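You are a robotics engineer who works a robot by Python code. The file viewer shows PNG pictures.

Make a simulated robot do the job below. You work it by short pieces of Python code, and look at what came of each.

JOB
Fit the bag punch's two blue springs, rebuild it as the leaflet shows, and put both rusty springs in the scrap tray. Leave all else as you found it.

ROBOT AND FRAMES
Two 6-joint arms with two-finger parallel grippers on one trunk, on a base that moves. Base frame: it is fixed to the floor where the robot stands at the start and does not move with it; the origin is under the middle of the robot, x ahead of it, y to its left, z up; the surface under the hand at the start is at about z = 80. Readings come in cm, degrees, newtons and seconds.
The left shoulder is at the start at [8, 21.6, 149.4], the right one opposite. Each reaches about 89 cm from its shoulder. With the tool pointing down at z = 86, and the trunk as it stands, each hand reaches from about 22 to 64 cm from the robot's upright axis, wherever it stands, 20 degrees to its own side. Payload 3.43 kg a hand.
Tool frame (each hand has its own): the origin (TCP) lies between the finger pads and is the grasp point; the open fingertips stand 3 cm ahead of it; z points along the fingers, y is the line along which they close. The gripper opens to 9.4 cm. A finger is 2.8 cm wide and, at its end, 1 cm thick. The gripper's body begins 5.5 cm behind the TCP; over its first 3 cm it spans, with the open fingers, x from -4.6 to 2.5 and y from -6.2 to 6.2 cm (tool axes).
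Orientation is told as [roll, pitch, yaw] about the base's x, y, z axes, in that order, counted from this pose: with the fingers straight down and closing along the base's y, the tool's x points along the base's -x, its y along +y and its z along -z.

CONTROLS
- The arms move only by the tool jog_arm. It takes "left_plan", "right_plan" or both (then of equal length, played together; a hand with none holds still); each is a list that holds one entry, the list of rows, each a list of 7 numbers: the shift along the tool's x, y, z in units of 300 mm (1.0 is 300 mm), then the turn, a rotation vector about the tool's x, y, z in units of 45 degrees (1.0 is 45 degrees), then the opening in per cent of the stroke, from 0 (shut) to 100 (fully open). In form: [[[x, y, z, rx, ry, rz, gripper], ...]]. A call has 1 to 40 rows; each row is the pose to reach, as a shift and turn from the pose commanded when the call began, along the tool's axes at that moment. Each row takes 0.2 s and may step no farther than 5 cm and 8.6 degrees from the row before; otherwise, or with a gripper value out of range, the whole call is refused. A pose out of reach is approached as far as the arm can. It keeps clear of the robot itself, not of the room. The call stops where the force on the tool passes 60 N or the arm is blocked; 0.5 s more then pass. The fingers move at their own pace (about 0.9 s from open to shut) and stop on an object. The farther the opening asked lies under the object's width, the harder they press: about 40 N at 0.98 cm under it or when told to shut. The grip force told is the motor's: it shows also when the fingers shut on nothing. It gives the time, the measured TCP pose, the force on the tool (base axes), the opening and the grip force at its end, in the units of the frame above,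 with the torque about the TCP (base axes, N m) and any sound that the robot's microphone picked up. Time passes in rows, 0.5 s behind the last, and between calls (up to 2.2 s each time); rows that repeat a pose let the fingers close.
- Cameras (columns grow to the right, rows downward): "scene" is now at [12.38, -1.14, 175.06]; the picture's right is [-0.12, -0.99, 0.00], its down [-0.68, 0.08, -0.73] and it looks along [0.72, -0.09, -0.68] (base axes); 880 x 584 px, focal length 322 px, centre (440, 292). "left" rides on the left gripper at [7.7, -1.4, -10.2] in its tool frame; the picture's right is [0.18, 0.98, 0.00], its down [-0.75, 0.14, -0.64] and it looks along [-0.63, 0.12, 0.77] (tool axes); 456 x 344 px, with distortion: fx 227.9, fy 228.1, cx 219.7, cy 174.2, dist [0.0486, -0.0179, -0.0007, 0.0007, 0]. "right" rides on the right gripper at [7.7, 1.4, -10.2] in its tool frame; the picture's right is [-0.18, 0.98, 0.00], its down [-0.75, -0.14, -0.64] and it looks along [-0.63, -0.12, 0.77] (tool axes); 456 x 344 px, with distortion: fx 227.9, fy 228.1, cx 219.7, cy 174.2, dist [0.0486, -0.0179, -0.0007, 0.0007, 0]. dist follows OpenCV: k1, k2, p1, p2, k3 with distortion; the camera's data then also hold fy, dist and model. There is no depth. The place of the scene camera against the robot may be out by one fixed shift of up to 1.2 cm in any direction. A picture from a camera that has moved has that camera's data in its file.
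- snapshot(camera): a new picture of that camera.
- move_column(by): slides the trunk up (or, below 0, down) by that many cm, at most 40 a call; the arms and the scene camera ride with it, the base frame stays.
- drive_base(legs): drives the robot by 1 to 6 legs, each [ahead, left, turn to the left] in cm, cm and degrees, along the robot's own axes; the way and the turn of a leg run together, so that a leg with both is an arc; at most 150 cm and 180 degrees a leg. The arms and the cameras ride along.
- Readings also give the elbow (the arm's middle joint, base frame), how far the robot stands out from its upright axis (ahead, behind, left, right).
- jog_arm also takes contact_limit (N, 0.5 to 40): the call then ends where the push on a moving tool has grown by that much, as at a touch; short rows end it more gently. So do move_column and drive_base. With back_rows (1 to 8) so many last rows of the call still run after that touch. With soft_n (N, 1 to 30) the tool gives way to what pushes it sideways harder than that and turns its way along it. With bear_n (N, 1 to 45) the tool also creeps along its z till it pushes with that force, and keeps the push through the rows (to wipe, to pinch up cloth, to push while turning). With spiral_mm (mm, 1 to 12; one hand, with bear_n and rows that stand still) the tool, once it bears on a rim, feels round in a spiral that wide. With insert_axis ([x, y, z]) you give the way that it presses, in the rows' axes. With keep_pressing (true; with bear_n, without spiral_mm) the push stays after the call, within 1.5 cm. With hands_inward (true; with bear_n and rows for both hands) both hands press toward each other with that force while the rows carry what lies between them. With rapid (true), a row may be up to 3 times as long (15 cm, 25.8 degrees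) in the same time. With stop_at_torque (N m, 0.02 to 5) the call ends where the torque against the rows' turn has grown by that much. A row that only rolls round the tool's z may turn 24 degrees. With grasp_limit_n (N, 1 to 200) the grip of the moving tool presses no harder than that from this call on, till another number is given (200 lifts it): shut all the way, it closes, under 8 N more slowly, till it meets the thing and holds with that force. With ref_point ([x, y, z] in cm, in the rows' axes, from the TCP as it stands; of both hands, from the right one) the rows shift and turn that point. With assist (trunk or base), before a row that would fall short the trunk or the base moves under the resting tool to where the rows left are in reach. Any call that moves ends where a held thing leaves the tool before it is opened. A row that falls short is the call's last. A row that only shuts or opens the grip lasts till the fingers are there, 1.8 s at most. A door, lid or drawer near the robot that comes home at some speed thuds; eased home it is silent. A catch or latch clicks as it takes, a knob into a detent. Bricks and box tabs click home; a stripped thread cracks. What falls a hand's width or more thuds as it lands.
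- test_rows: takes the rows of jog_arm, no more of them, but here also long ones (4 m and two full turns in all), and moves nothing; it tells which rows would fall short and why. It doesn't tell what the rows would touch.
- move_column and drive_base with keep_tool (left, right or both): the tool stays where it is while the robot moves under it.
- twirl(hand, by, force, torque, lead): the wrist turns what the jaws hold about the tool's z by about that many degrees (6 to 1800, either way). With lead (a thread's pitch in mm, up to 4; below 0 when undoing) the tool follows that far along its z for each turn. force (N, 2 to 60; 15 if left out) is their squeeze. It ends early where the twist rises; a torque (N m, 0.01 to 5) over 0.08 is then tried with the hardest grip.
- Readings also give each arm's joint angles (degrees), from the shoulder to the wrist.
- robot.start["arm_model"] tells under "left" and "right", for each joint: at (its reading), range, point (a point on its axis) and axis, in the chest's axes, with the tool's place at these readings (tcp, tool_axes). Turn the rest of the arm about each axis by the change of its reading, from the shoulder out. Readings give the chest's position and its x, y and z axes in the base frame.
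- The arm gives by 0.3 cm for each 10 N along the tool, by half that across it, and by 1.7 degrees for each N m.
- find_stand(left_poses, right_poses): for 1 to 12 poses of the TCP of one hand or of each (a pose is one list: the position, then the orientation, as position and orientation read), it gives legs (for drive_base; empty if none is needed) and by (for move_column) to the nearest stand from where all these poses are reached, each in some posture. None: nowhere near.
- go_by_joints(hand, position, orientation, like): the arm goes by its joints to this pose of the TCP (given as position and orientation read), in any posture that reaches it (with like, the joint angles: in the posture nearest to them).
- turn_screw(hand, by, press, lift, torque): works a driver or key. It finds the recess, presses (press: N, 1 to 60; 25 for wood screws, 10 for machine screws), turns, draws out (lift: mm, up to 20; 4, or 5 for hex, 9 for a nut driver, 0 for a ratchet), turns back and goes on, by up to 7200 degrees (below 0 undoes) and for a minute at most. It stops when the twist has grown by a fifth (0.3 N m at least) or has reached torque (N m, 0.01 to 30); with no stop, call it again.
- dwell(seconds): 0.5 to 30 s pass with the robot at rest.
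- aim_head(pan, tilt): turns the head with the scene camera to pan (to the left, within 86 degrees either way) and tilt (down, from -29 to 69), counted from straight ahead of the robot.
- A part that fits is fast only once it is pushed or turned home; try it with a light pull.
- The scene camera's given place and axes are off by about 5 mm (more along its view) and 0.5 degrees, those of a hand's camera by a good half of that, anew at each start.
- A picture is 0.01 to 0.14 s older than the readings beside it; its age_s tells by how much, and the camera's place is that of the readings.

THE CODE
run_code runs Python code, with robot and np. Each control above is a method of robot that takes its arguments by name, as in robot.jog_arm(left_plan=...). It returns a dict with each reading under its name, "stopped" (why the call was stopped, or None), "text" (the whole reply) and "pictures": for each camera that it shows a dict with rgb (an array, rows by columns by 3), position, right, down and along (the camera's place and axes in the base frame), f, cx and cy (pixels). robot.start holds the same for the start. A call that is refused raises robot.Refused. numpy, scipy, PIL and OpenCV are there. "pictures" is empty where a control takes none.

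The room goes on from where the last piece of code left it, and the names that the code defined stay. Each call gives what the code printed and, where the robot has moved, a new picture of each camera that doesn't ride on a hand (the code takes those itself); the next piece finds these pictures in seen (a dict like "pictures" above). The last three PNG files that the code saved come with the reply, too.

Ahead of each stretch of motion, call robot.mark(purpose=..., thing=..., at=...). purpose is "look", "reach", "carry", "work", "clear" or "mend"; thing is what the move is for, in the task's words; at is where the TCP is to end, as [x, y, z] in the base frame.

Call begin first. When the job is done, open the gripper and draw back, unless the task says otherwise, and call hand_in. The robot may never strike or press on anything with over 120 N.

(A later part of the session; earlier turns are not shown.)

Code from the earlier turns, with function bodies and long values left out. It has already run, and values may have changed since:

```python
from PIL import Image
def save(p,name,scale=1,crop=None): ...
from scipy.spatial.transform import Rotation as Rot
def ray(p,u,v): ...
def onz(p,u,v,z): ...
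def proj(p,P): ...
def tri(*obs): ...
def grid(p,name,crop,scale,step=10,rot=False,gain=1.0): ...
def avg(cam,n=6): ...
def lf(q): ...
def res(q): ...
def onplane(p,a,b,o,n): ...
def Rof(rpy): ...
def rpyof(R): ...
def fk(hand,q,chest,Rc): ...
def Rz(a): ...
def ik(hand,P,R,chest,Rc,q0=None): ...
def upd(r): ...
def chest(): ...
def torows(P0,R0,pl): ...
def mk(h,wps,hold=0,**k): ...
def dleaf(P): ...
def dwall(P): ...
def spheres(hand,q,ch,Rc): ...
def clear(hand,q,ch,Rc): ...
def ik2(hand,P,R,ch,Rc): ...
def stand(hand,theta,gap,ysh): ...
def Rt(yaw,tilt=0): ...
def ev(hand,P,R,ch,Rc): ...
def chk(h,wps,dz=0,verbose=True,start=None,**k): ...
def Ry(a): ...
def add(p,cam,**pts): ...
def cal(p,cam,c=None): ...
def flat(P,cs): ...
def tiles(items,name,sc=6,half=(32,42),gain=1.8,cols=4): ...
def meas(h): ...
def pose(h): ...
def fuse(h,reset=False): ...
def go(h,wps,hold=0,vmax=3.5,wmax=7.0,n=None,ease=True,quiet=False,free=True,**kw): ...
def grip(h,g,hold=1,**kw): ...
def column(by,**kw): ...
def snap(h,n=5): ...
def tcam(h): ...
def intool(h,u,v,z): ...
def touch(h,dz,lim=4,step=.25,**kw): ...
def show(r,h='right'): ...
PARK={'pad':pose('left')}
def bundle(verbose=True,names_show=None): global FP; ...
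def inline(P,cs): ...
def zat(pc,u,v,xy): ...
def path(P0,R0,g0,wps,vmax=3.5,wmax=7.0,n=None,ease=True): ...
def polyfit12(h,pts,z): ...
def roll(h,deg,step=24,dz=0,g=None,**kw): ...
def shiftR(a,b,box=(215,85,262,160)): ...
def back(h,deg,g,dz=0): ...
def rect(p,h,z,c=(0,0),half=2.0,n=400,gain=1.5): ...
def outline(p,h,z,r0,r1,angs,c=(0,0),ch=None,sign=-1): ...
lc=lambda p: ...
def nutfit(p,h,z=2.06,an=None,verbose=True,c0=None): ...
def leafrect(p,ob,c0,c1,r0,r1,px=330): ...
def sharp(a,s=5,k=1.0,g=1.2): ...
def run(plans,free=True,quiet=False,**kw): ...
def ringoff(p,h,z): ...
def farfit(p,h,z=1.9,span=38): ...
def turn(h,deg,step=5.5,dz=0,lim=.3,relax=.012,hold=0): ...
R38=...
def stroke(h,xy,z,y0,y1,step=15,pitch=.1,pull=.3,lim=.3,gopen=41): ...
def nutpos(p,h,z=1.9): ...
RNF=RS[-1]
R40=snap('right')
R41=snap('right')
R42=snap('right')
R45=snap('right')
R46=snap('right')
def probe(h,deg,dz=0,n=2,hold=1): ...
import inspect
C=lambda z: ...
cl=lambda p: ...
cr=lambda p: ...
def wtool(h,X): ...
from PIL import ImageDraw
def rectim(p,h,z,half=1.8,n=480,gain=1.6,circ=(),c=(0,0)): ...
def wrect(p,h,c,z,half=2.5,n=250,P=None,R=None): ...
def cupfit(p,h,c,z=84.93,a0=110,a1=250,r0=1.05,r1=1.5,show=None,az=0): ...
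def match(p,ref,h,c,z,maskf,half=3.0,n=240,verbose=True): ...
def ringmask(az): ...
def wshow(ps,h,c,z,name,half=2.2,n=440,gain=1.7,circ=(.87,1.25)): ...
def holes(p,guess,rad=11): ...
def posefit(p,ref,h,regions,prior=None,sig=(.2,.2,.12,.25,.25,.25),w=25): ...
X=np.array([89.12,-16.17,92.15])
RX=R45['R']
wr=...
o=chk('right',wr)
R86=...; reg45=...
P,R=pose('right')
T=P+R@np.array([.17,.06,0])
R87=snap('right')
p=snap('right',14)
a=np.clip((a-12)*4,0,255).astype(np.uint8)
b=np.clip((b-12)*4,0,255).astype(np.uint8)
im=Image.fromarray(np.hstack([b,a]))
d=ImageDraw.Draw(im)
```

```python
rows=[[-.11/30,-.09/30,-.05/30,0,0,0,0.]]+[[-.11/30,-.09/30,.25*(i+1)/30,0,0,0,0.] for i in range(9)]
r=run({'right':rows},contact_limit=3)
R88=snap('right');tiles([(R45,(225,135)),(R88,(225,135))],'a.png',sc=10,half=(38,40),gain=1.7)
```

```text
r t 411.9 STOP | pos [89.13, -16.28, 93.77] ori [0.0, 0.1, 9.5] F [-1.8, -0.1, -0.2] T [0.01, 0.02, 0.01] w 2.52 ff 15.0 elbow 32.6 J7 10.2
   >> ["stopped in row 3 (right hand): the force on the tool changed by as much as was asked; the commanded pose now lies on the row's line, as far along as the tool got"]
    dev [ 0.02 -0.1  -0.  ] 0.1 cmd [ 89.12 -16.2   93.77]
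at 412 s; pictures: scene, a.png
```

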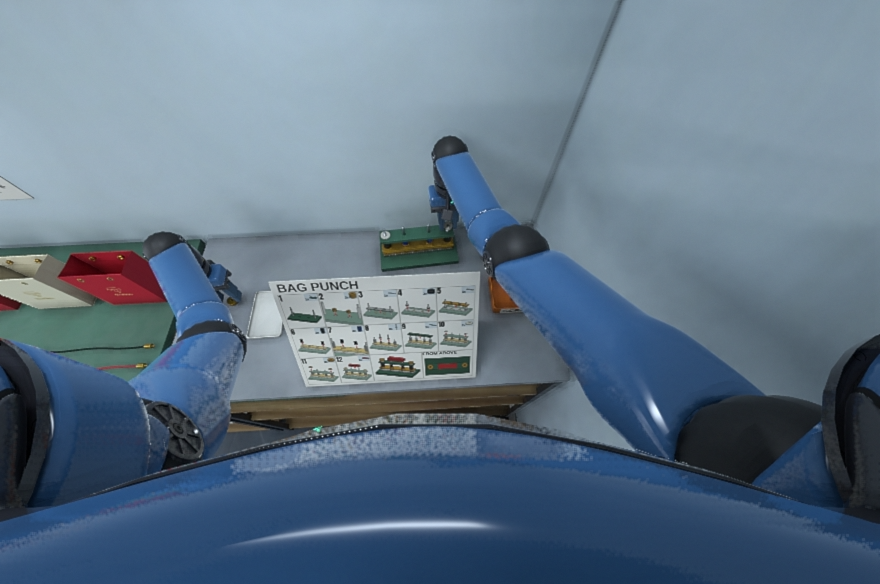

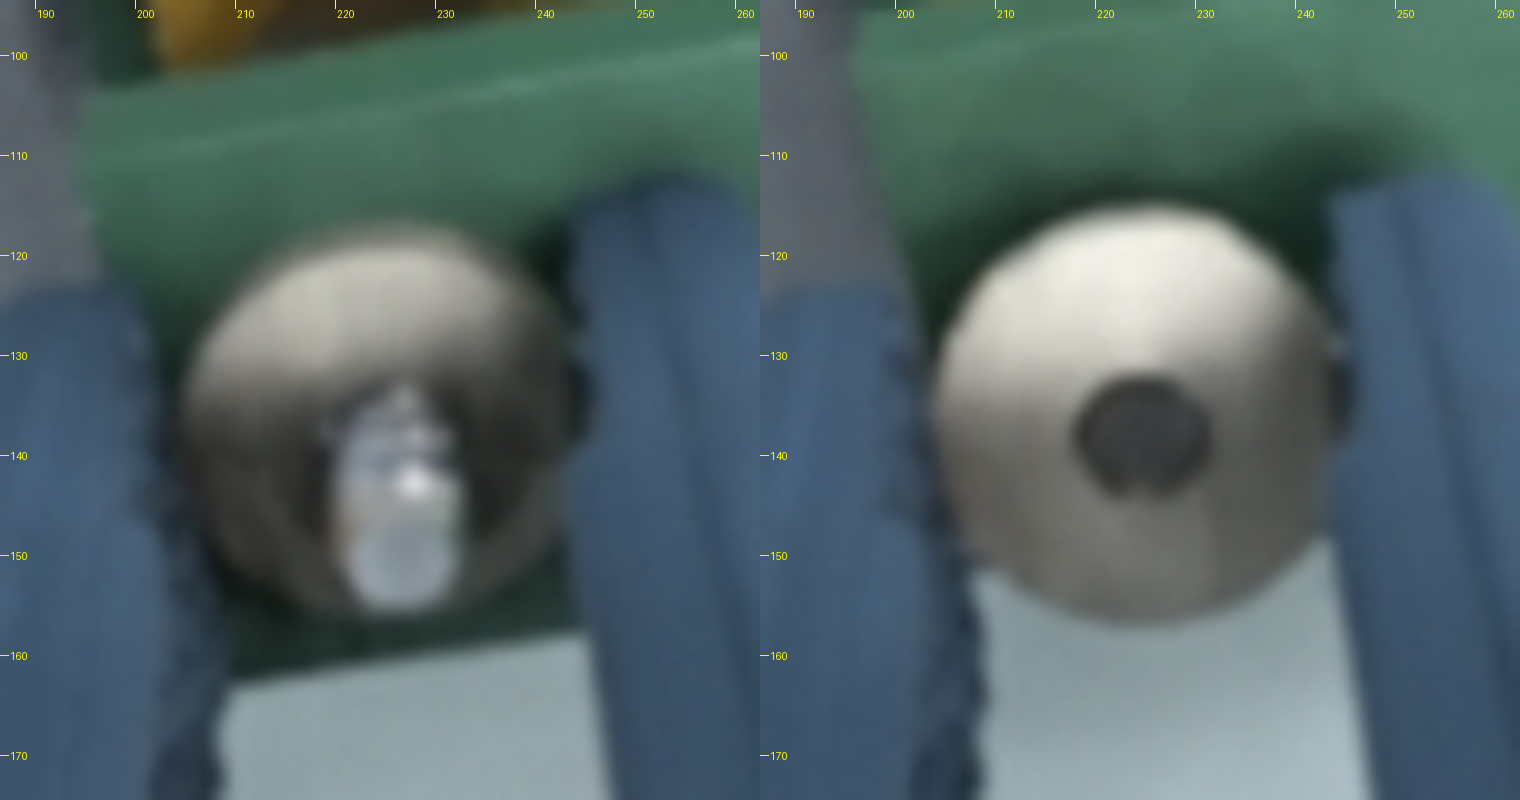

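```python
p=snap('right',14);R88=p
x=posefit(p,R45,'right',reg45,sig=(.15,.15,.12,.2,.2,.2),w=12)
def ringproj(h,c,tilt,rad,dz):
    an=np.radians(np.arange(0,361,6.));Rw=Rot.from_euler('y',tilt,degrees=True).as_matrix()
    return proj(tcam(h),np.array(c)+np.c_[rad*np.cos(an),rad*np.sin(an),np.full(len(an),dz)]@Rw.T)
def overlay(p,h,curves,crop=(195,105,255,168),sc=9,gain=2.0):
    im=Image.fromarray(np.clip(p['rgb'].astype(float)*gain,0,255).astype(np.uint8)).crop(crop);im=im.resize((im.width*sc,im.height*sc),Image.BICUBIC);d=ImageDraw.Draw(im)
    for uv,col in curves: d.line([((u+.5-crop[0])*sc,(v+.5-crop[1])*sc) for u,v in uv],fill=col)
    return np.array(im)
ims=[overlay(R86,'right',[(ringproj('right',(.09,0,2.9),0,r_,dz),c_) for r_,dz,c_ in[(1.28,-.18,'red'),(1.28,.18,'yellow'),(.42,-.18,'red'),(.42,.18,'yellow')]])]
for tl_ in (-12,-22):
    ims.append(overlay(p,'right',[(ringproj('right',(.09,0,2.9),tl_,r_,dz),c_) for r_,dz,c_ in[(1.28,-.18,'red'),(1.28,.18,'yellow'),(.42,-.18,'red'),(.42,.18,'yellow')]]))
Image.fromarray(np.hstack(ims)).save('a.png')
```

```text
prior [ 0.02 -0.02  1.46  0.05  0.31  0.2 ] fit [-0.07 -0.04  1.58  0.45  0.37  0.38] sd [0.04 0.02 0.04 0.12 0.18 0.05]
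at 412 s; pictures: a.png
```

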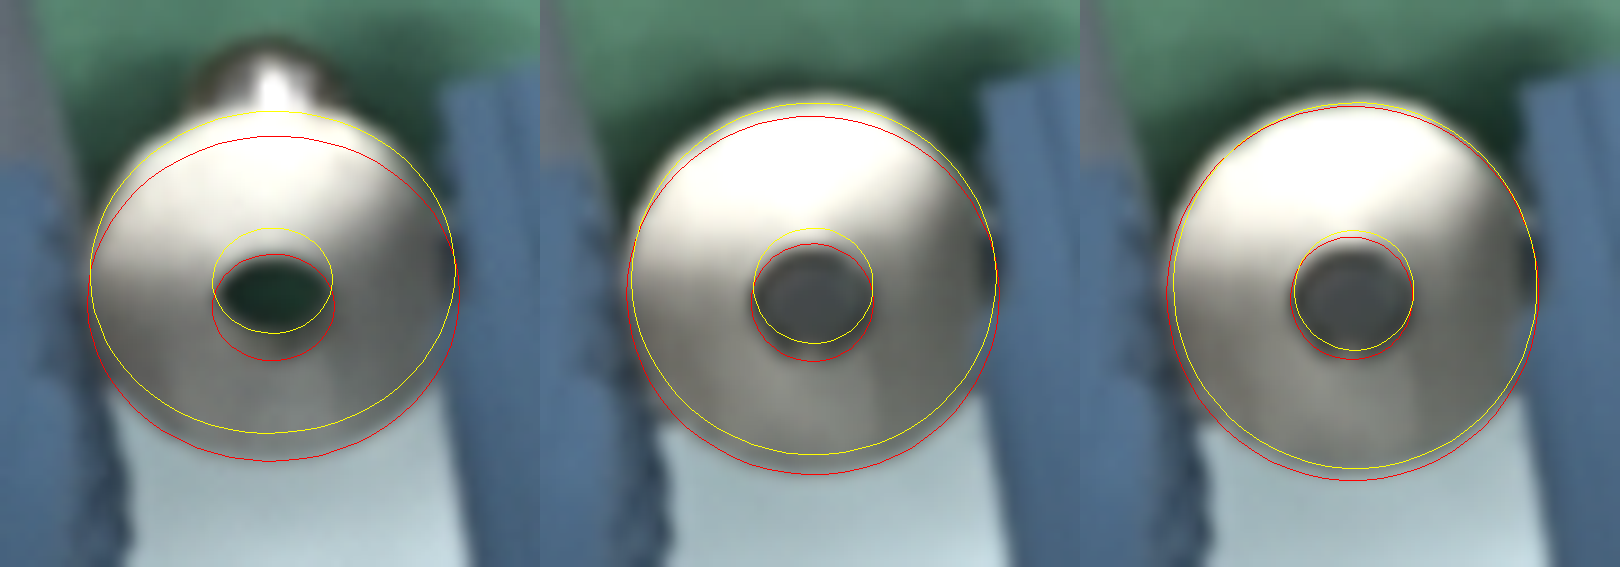

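```python
rows=[[0,0,.25*(i+1)/30,0,0,0,0.] for i in range(9)]
r=run({'right':rows},contact_limit=7)
R89=snap('right');tiles([(R45,(225,135)),(R89,(225,135))],'a.png',sc=10,half=(38,40),gain=1.7)
```

```text
r t 414.5 STOP | pos [89.13, -16.02, 92.24] ori [0.1, 0.0, 9.5] F [1.2, -2.1, 2.5] T [-0.01, -0.05, -0.01] w 2.52 ff 15.0 elbow 23.3 J7 10.1
   >> ["stopped in row 9 (right hand): the force on the tool changed by as much as was asked; the commanded pose now lies on the row's line, as far along as the tool got"]
    dev [ 0.01  0.18 -0.  ] 0.1 cmd [ 89.12 -16.2   92.24]
at 415 s; pictures: scene, a.png
```

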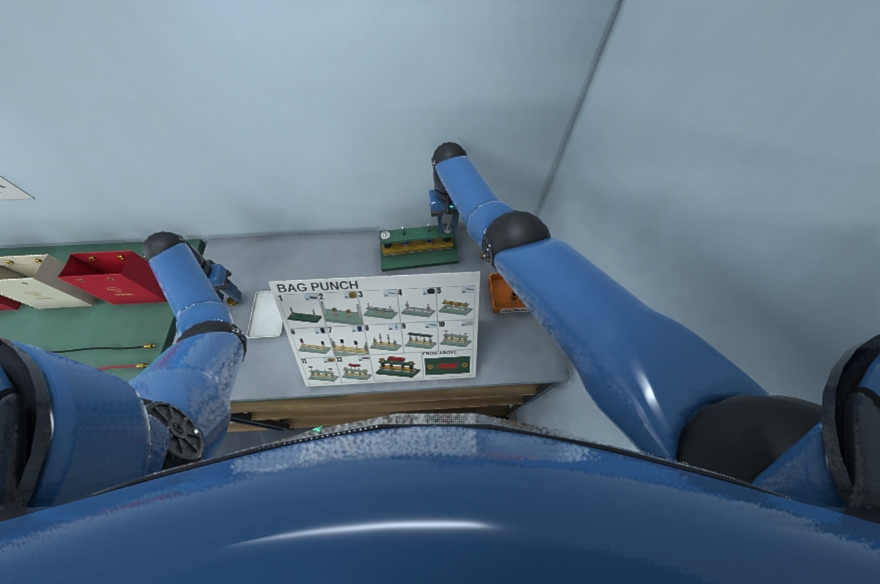

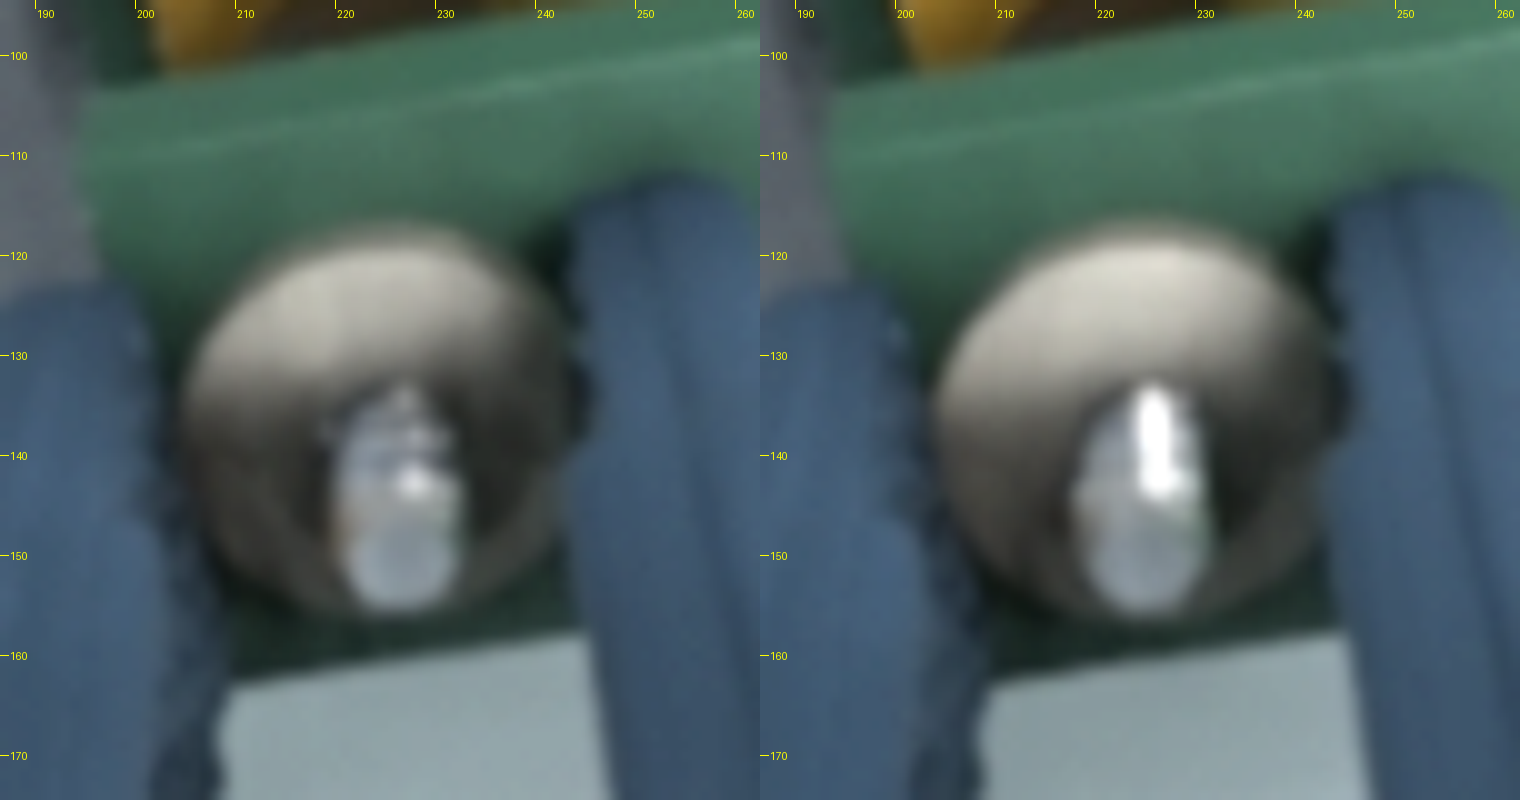

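```python
robot.mark(purpose='clear',thing='right washer',at=[89.1,-16.2,96])
r=run({'right':[[0,0,-.12/30,0,0,0,42.]]*2},free=False,grasp_limit_n=200)
R90=snap('right')
P,R=pose('right');PN,RN=PARK['nutR']
wr=[(P+[0,0,3.6],None,None,2.2),([88,-22,96],Rt(45),None),([PN[0],PN[1],91],Rt(90),None),([PN[0],PN[1],88],RN,None),([PN[0],PN[1],85.2],RN,None,2.0)]
o=chk('right',wr+[(PN,RN,None)]);print(o[:,1].round(1),o[:,3].round(),o[:,2].round(1))
if o[:,1].min()>2.3 and o[:,0].max()<.05:
    robot.mark(purpose='reach',thing='right brass nut',at=list(map(float,PN)))
    r=go('right',wr)
    R91=snap('right');tiles([(R90,(225,135)),(R41,(225,135)),(R42,(225,135)),(R91,(225,135))],'a.png',sc=5.5,half=(36,42),gain=1.6)
```

```text
r t 415.3 ok | pos [89.08, -16.17, 92.34] ori [0.1, 0.0, 9.5] F [0.5, 0.6, 0.2] T [-0.01, -0.01, -0.03] w 3.92 ff 0.1 elbow 25.2 J7 10.2
    dev [-0.04  0.03 -0.02] 0.1 cmd [ 89.12 -16.2   92.36]
right rows 18 maxerr 0.00 leaf 4.4@6 wall 3.2 elbow 29..59 J6min -99 J7 -90..10 end leaf 5.2
[6.  6.  5.8 5.3 4.7 4.4 4.4 4.4 4.5 4.7 5.  5.3 5.4 5.4 5.3 5.2 5.2 5.2] [30. 37. 39. 42. 46. 50. 53. 55. 57. 58. 59. 59. 58. 56. 52. 47. 42. 37.] [3.9 3.9 3.4 3.2 3.2 3.2 3.4 3.6 3.9 4.4 5.  5.5 6.  6.4 6.5 6.5 6.5 6.5]
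r t 419.4 ok | pos [86.39, -28.31, 85.06] ori [-0.1, 0.1, 100.1] F [-0.7, -0.4, 0.5] T [-0.01, -0.01, -0.01] w 3.92 ff 0.0 elbow 43.2 J7 -90.8
    dev [ 0.17 -0.23 -0.14] 0.2 cmd [ 86.26 -28.13  85.17]
at 419 s; pictures: scene, a.png
```

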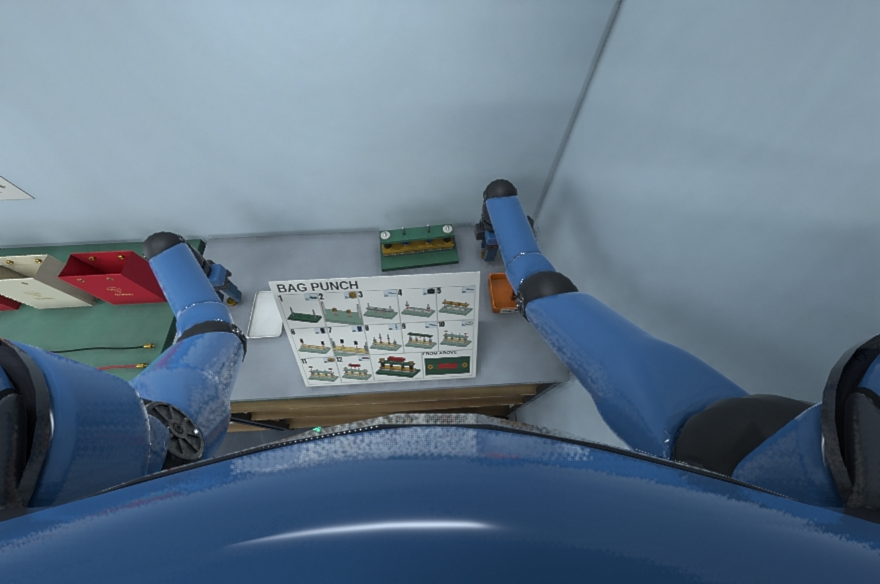

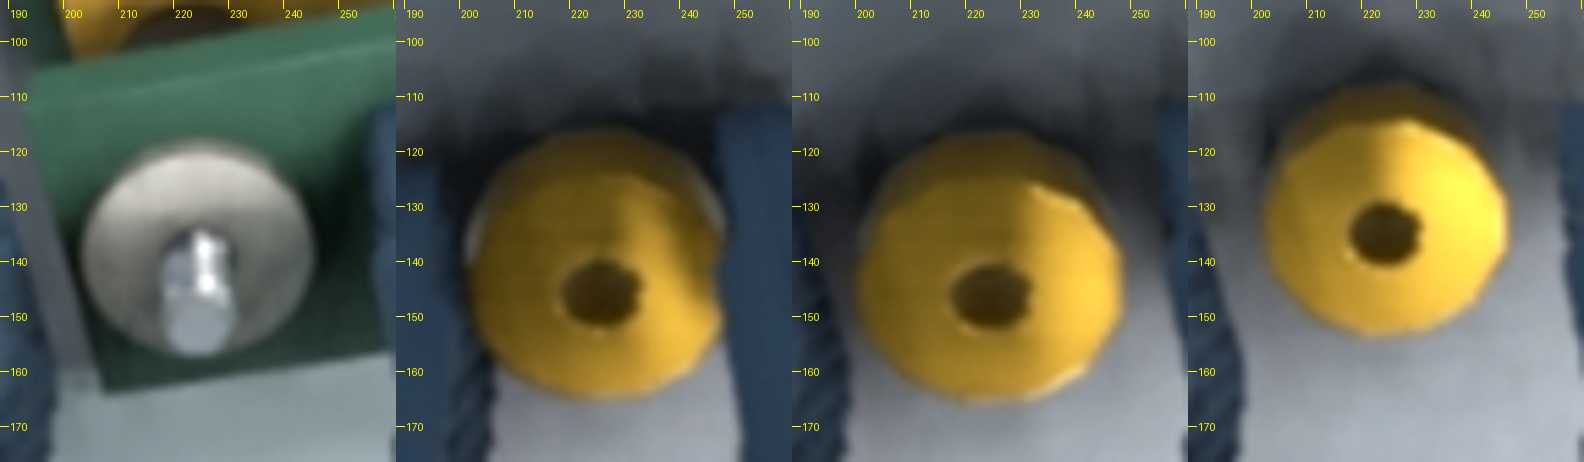

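```python
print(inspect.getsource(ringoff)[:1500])
d0=intool('right',225.8,146,2.1);d=intool('right',224.3,135.2,2.1+1.6);print(d0,d,ringoff(R38,'right',1.9))
P,R=pose('right');T=P+R@np.r_[(d-[0.02,0,0])[:2],0];print(T)
r=go('right',[([T[0],T[1],83.15],None,None,1.2)])
R92=snap('right');tiles([(R41,(225,140)),(R92,(225,140))],'a.png',sc=10,half=(36,36),gain=1.6)
```

```text
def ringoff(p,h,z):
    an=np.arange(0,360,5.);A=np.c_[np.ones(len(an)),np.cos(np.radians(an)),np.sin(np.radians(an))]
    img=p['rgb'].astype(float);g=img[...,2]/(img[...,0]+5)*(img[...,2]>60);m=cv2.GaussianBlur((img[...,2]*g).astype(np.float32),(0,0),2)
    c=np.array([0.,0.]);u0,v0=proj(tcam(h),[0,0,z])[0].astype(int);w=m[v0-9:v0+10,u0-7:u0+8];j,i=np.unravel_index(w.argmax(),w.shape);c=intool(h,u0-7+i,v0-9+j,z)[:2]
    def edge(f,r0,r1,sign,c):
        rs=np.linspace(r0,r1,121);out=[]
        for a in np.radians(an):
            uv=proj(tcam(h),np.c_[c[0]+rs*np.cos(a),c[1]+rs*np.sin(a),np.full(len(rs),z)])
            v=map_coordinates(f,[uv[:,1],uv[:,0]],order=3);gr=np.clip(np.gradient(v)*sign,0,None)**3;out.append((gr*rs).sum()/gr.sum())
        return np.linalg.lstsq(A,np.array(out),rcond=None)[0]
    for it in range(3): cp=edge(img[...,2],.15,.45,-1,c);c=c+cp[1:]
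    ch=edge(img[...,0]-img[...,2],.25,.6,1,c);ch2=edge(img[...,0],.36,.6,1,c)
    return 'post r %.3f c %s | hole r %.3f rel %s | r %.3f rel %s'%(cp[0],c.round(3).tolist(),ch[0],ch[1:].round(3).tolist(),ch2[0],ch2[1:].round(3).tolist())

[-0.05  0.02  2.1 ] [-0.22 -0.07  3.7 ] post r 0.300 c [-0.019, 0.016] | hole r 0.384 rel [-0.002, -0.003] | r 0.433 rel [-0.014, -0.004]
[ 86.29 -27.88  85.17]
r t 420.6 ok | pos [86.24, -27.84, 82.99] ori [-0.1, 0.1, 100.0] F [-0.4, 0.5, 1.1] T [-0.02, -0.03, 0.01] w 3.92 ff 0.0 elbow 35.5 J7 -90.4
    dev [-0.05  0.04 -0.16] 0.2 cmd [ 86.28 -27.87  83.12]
at 421 s; pictures: scene, a.png
```

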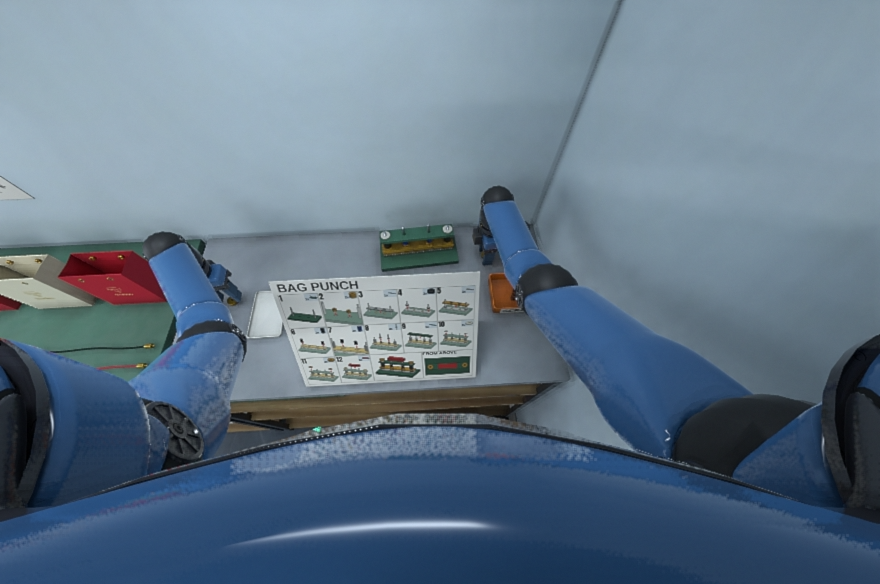

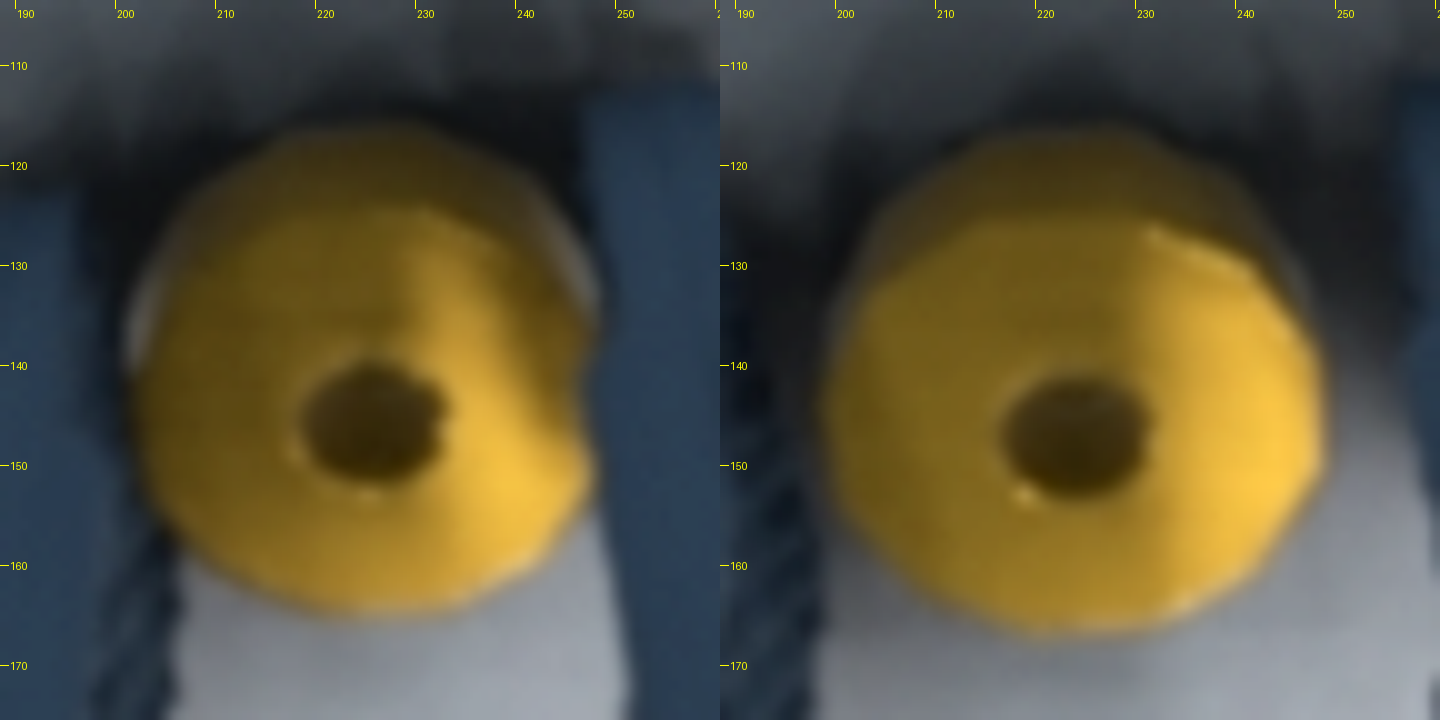

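```python
d=intool('right',224.2,147.2,1.78);print(d)
r=run({'right':[[float(d[0]/30),float(d[1]/30),0,0,0,0,0.]]*3},free=False)
R93=snap('right');P,R=pose('right');RX=Rt(118)
wr=[(P+[0,0,4],None,None,2.5),([86.6,-27,93],Rt(106),None),([88.5,-19.5,97],Rt(114),None),([89.08,-16.14,96.8],RX,None,2.0),([89.08,-16.14,94.6],RX,None,1.5)]
o=chk('right',wr);print(o[:,1].round(1),o[:,2].round(1))
if o[:,1].min()>2.3 and o[:,0].max()<.05 and 2.5<r['right_grip_width']<3:
    robot.mark(purpose='carry',thing='right brass nut: onto the right post',at=[89.08,-16.14,93.0])
    r=go('right',wr)
    R94=snap('right');tiles([(R93,(225,135)),(RNF,(225,135)),(R40,(225,135)),(R94,(225,135))],'a.png',sc=5.5,half=(36,48),gain=1.6)
    Image.fromarray(np.hstack([RNF['rgb'],R94['rgb']])).resize((1824,688),Image.BICUBIC).save('b.png')
```

```text
[ 0.09 -0.06  1.78]
r t 421.2 ok | pos [86.34, -27.89, 83.04] ori [-0.1, 0.1, 100.0] F [0.1, 1.2, -0.5] T [-0.01, 0.0, 0.02] w 2.91 ff 39.4 elbow 35.1 J7 -90.5
    dev [-0.01  0.06 -0.08] 0.2 cmd [ 86.35 -27.95  83.12]
right rows 11 maxerr 0.00 leaf 4.5@5 wall 2.5 elbow 34..58 J6min -99 J7 -98..-90 end leaf 5.8
[5.2 5.2 5.2 5.1 4.6 4.5 5.  5.6 5.9 5.8 5.8] [6.4 6.4 6.3 5.9 5.1 4.  3.2 2.7 2.5 2.5 2.5]
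r t 423.8 ok | pos [89.03, -16.03, 94.5] ori [0.0, -0.1, 117.8] F [0.5, -0.9, -0.6] T [0.01, -0.03, 0.01] w 2.88 ff 39.8 elbow 34.7 J7 -98.0
    dev [-0.05  0.11 -0.1 ] 0.2 cmd [ 89.06 -16.08  94.55]
at 424 s; pictures: scene, a.png, b.png
```

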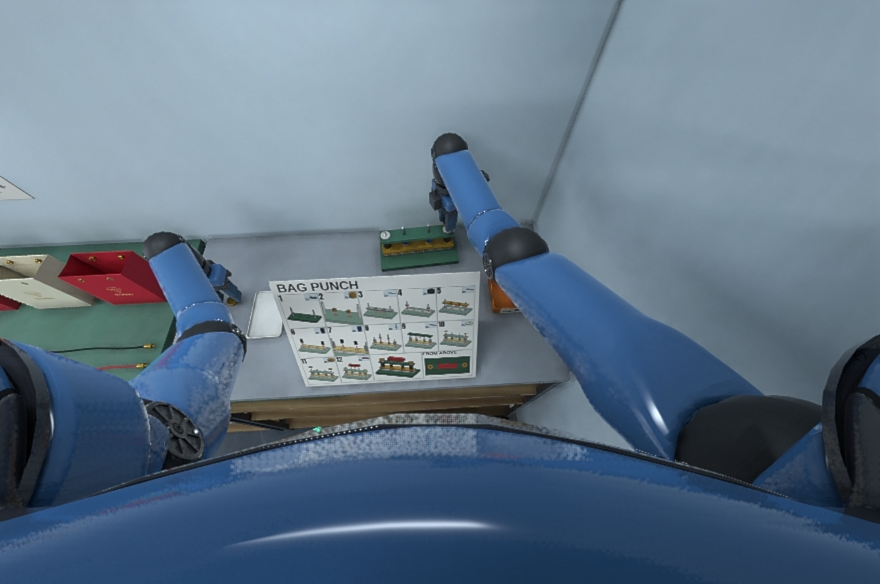

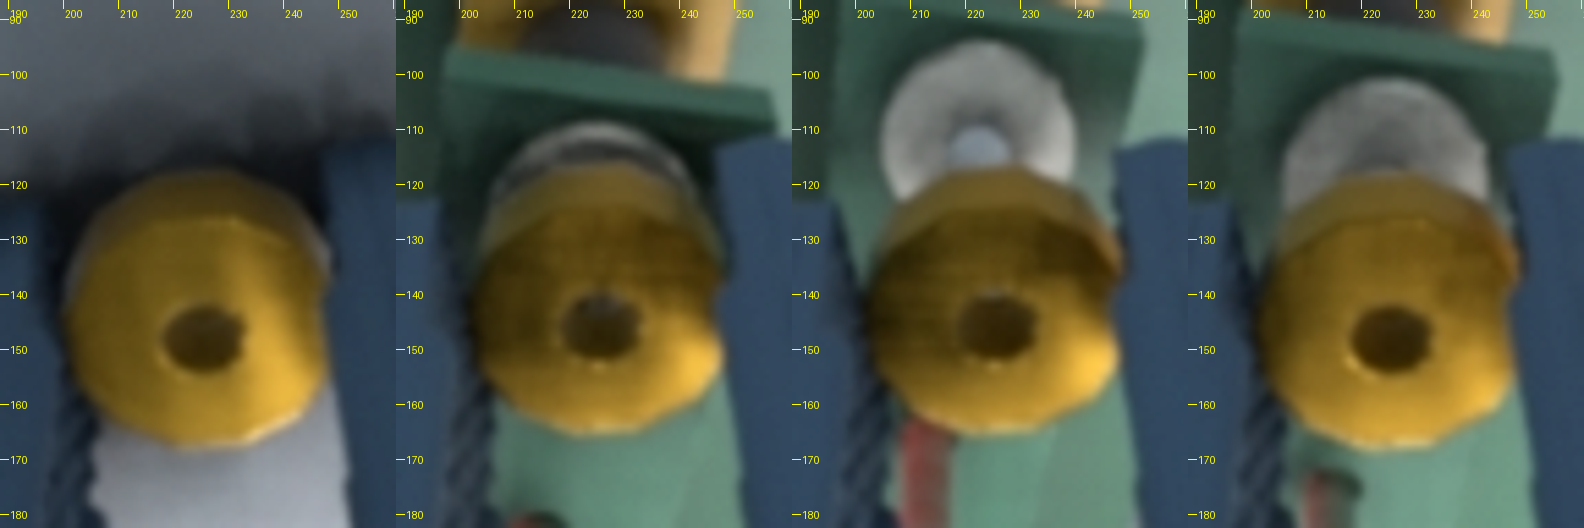

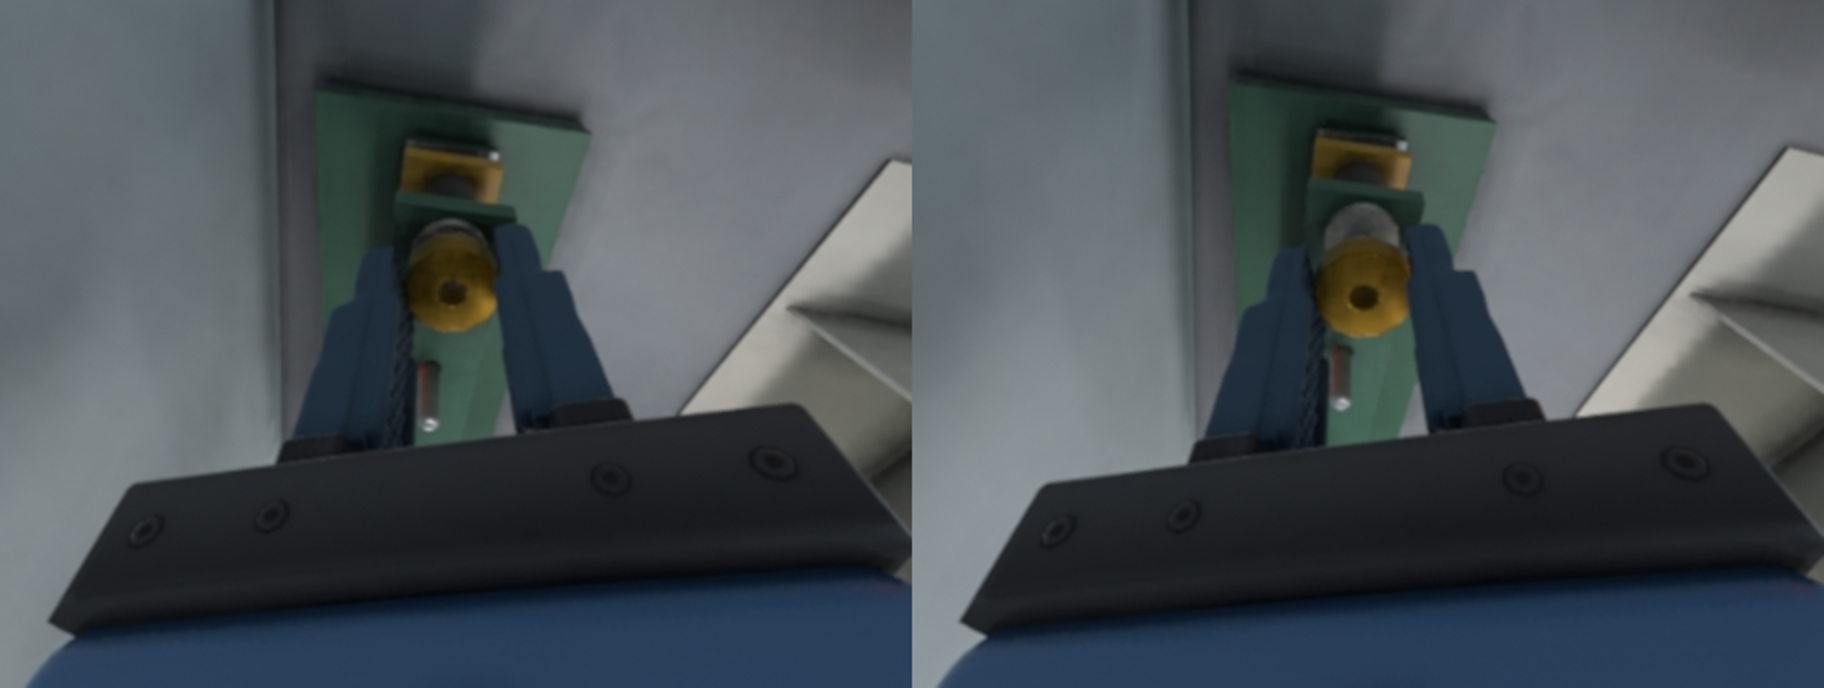

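```python
regN=[([(154,50),(162,50),(164,160),(157,160)],81.7),([(164,36),(288,55),(288,68),(164,49)],81.2),([(291,70),(299,70),(282,126),(274,126)],81.7),([(199,74),(207,74),(204,93),(196,93)],84.45),([(248,84),(255,84),(253,99),(246,99)],84.45),([(207,66),(246,71),(246,80),(207,74)],84.0),([(213,86),(240,86),(240,98),(213,94)],84.45),([(203,92),(253,99),(253,105),(203,98)],88.3),([(438,80),(448,82),(350,200),(340,198)],80.3)]
x=posefit(R94,RNF,'right',regN,sig=(.15,.15,.12,.2,.2,.2),w=12)
x2=posefit(R40,RNF,'right',regN,sig=(.15,.15,.12,.2,.2,.2),w=12)
print('nut in RNF',intool('right',225.6,146,2.08),'now',intool('right',225.5,148.3,1.78))
print('washer centre now',intool('right',224.3,118.5,94.55-89.45), 'R40',intool('right',222.5,110.3,95.65-89.45))
P,R=pose('right');print('tool frame offset',R.T@x[:3],R.T@x2[:3])
```

```text
prior [ 0.11  0.27  0.82  0.08  0.27 -0.7 ] fit [-0.05  0.11  0.91  0.02  0.37 -0.57] sd [0.01 0.02 0.03 0.09 0.07 0.08]
prior [-0.03  0.18  2.03  0.18  0.1  -0.1 ] fit [-0.13  0.06  2.21  0.16  0.   -0.09] sd [0.02 0.03 0.04 0.1  0.08 0.08]
nut in RNF [-0.03  0.01  2.08] now [0.   0.01 1.78]
washer centre now [0.28 0.04 5.1 ] R40 [ 0.4  -0.06  6.2 ]
tool frame offset [-0.12 -0.01 -0.91] [-0.12  0.09 -2.21]
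at 424 s; pictures: none, as the robot has not moved
```

```python
P,R=pose('right');T=P+R@np.array([.10,.01,0])
r=go('right',[([T[0],T[1],94.25],None,None),([T[0],T[1],92.4],None,None)],n=9,ease=False,contact_limit=3)
R95=snap('right');tiles([(RNF,(225,135)),(R95,(225,135))],'a.png',sc=9,half=(36,42),gain=1.8)
x=posefit(R95,RNF,'right',regN,sig=(.15,.15,.12,.2,.2,.2),w=12);print(R.T@x[:3])
```

```text
r t 425.2 STOP | pos [89.16, -16.16, 93.92] ori [0.0, -0.1, 117.8] F [1.0, 0.2, 0.9] T [0.04, 0.01, 0.03] w 2.88 ff 39.7 elbow 32.2 J7 -98.2
   >> ["stopped in row 5 (right hand): the force on the tool changed by as much as was asked; the commanded pose now lies on the row's line, as far along as the tool got"]
    dev [0.07 0.02 0.  ] 0.1 cmd [ 89.12 -16.17  93.92]
prior [ 0.24  0.14  0.24  0.08  0.27 -0.7 ] fit [ 0.1  -0.08  0.3   0.09  0.29  0.09] sd [0.01 0.02 0.03 0.09 0.07 0.06]
[ 0.12 -0.05 -0.3 ]
at 425 s; pictures: scene, a.png
```

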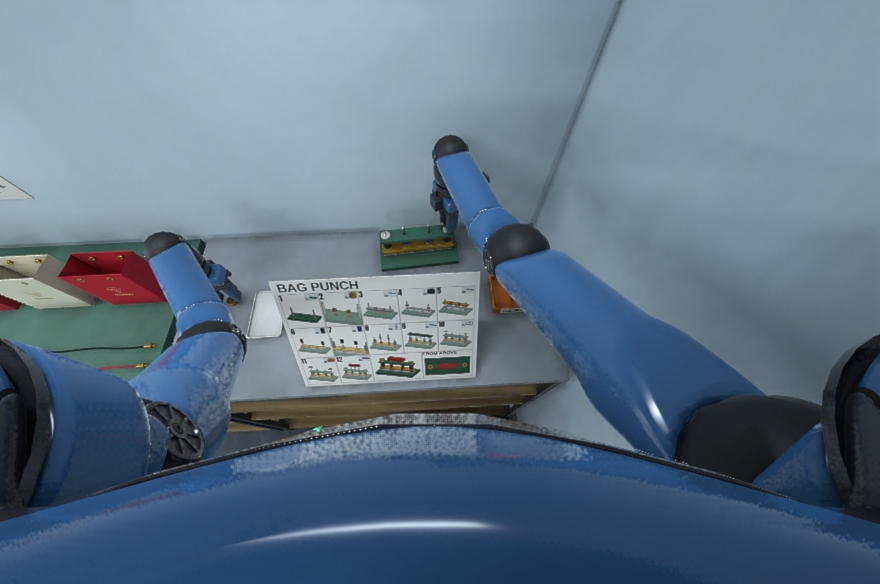

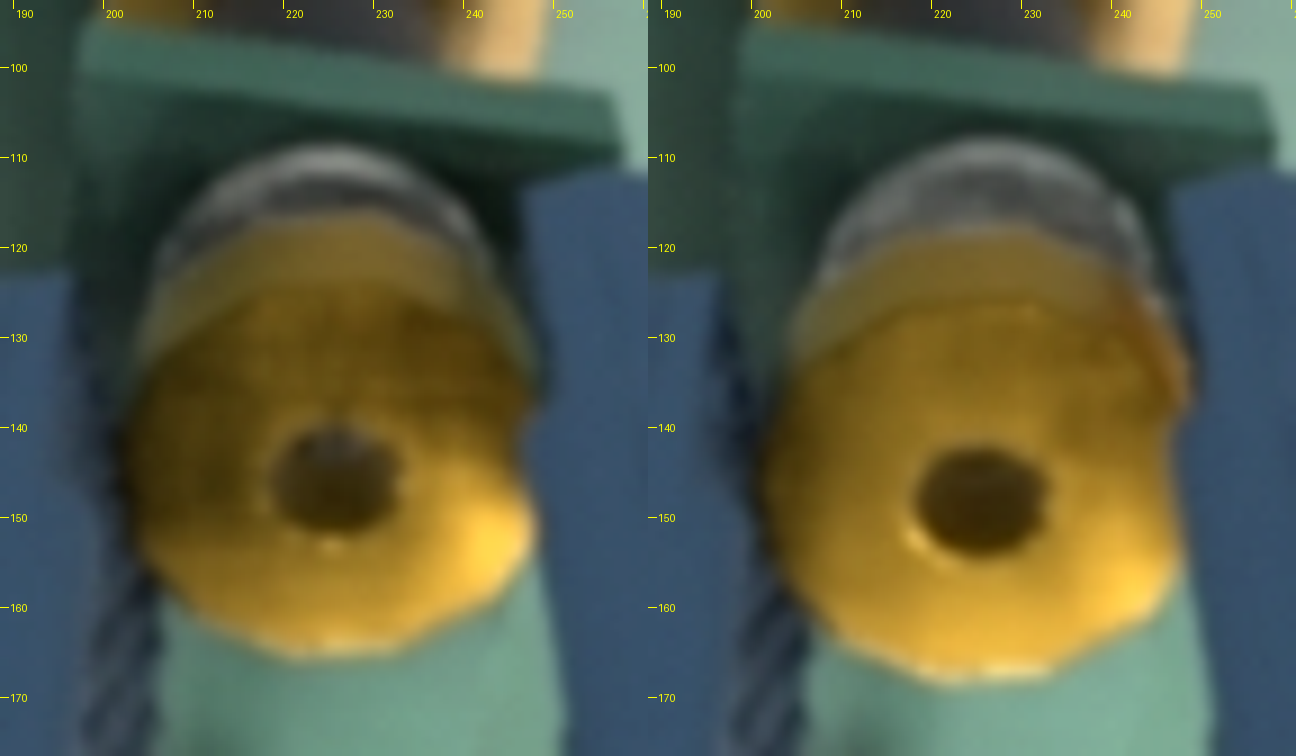

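```python
rows=[[-.14/30,.05/30,-.05/30,0,0,0,0.]]+[[-.14/30,.05/30,.22*(i+1)/30,0,0,0,0.] for i in range(7)]
r=run({'right':rows},contact_limit=3.5)
R96=snap('right');tiles([(RNF,(225,135)),(R96,(225,135))],'a.png',sc=9,half=(36,42),gain=1.8)
x=posefit(R96,RNF,'right',regN,sig=(.15,.15,.12,.2,.2,.2),w=12);print(R.T@x[:3])
```

```text
r t 427.1 STOP | pos [89.08, -16.03, 93.11] ori [-0.1, -0.1, 117.8] F [-0.2, 0.1, -0.2] T [0.03, -0.04, -0.03] w 2.88 ff 40.0 elbow 29.7 J7 -98.1
   >> ["stopped in row 7 (right hand): the force on the tool changed by as much as was asked; the commanded pose now lies on the row's line, as far along as the tool got"]
    dev [0.07 0.04 0.  ] 0.1 cmd [ 89.02 -16.06  93.11]
prior [ 0.16  0.27 -0.57  0.13  0.18 -0.7 ] fit [-0.02  0.04 -0.53  0.16  0.13 -0.38] sd [0.01 0.02 0.03 0.09 0.07 0.06]
[-0.04 -0.    0.53]
at 427 s; pictures: scene, a.png
```

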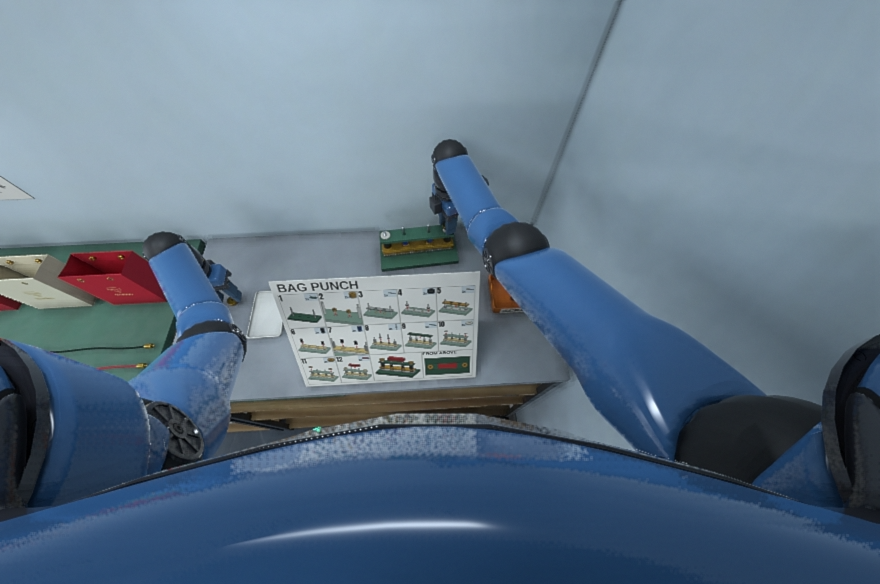

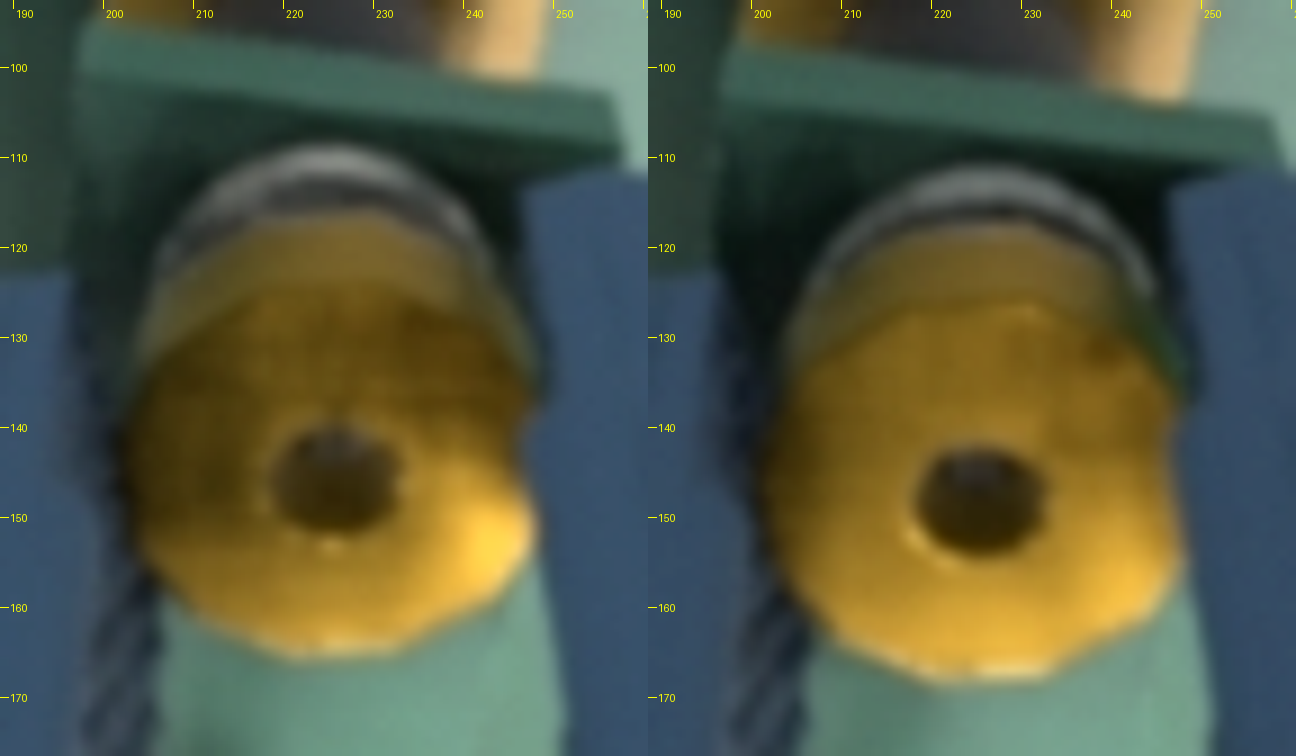

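```python
P,R=pose('right');ch,Rc=chest()
for yw in (-92,-100,-107,118):
    q,e=ik2('right',P,Rt(yw),ch,Rc);print(yw,np.round(clear('right',q,ch,Rc),1),round(q[6]),end=' | ')
print()
robot.mark(purpose='work',thing='right brass nut: screw it on',at=[89.05,-16.1,92.5])
n=16;rows=[[0.,0.,.22/30,0,0,0,0.]]+[[0.,0.,float((.22+.079*(i+1)/n)/30),0.,0.,float(210*(i+1)/n/45),0.] for i in range(n)]
r=run({'right':rows},free=False,stop_at_torque=.3)
R97=snap('right')
if not r['stopped']:
    r=run({'right':[[0,0,-.55/30,0,0,0,0.]]*2},free=False)
tiles([(R96,(225,135)),(R97,(225,135))],'a.png',sc=9,half=(36,42),gain=1.8)
```

```text
-92 [5.9 2.6] 112 | -100 [5.9 2.5] 120 | -107 [5.9 2.5] 127 | 118 [5.9 2.6] -98 | 
r t 430.8 ok | pos [88.93, -16.28, 92.93] ori [0.2, -0.3, -92.4] F [3.0, -4.0, 3.0] T [-0.11, 0.03, 0.02] w 2.88 ff 39.3 elbow 30.1 J7 112.2
    dev [-0.09 -0.22  0.12] 0.5 cmd [ 89.02 -16.06  92.81]
r t 431.3 ok | pos [88.93, -16.28, 92.93] ori [0.1, -0.3, -92.4] F [5.4, -3.2, -7.5] T [0.0, -0.16, 0.06] w 2.88 ff 40.0 elbow 32.5 J7 112.3
    dev [-0.09 -0.22 -0.43] 0.5 cmd [ 89.02 -16.06  93.36]
at 431 s; pictures: scene, a.png
```

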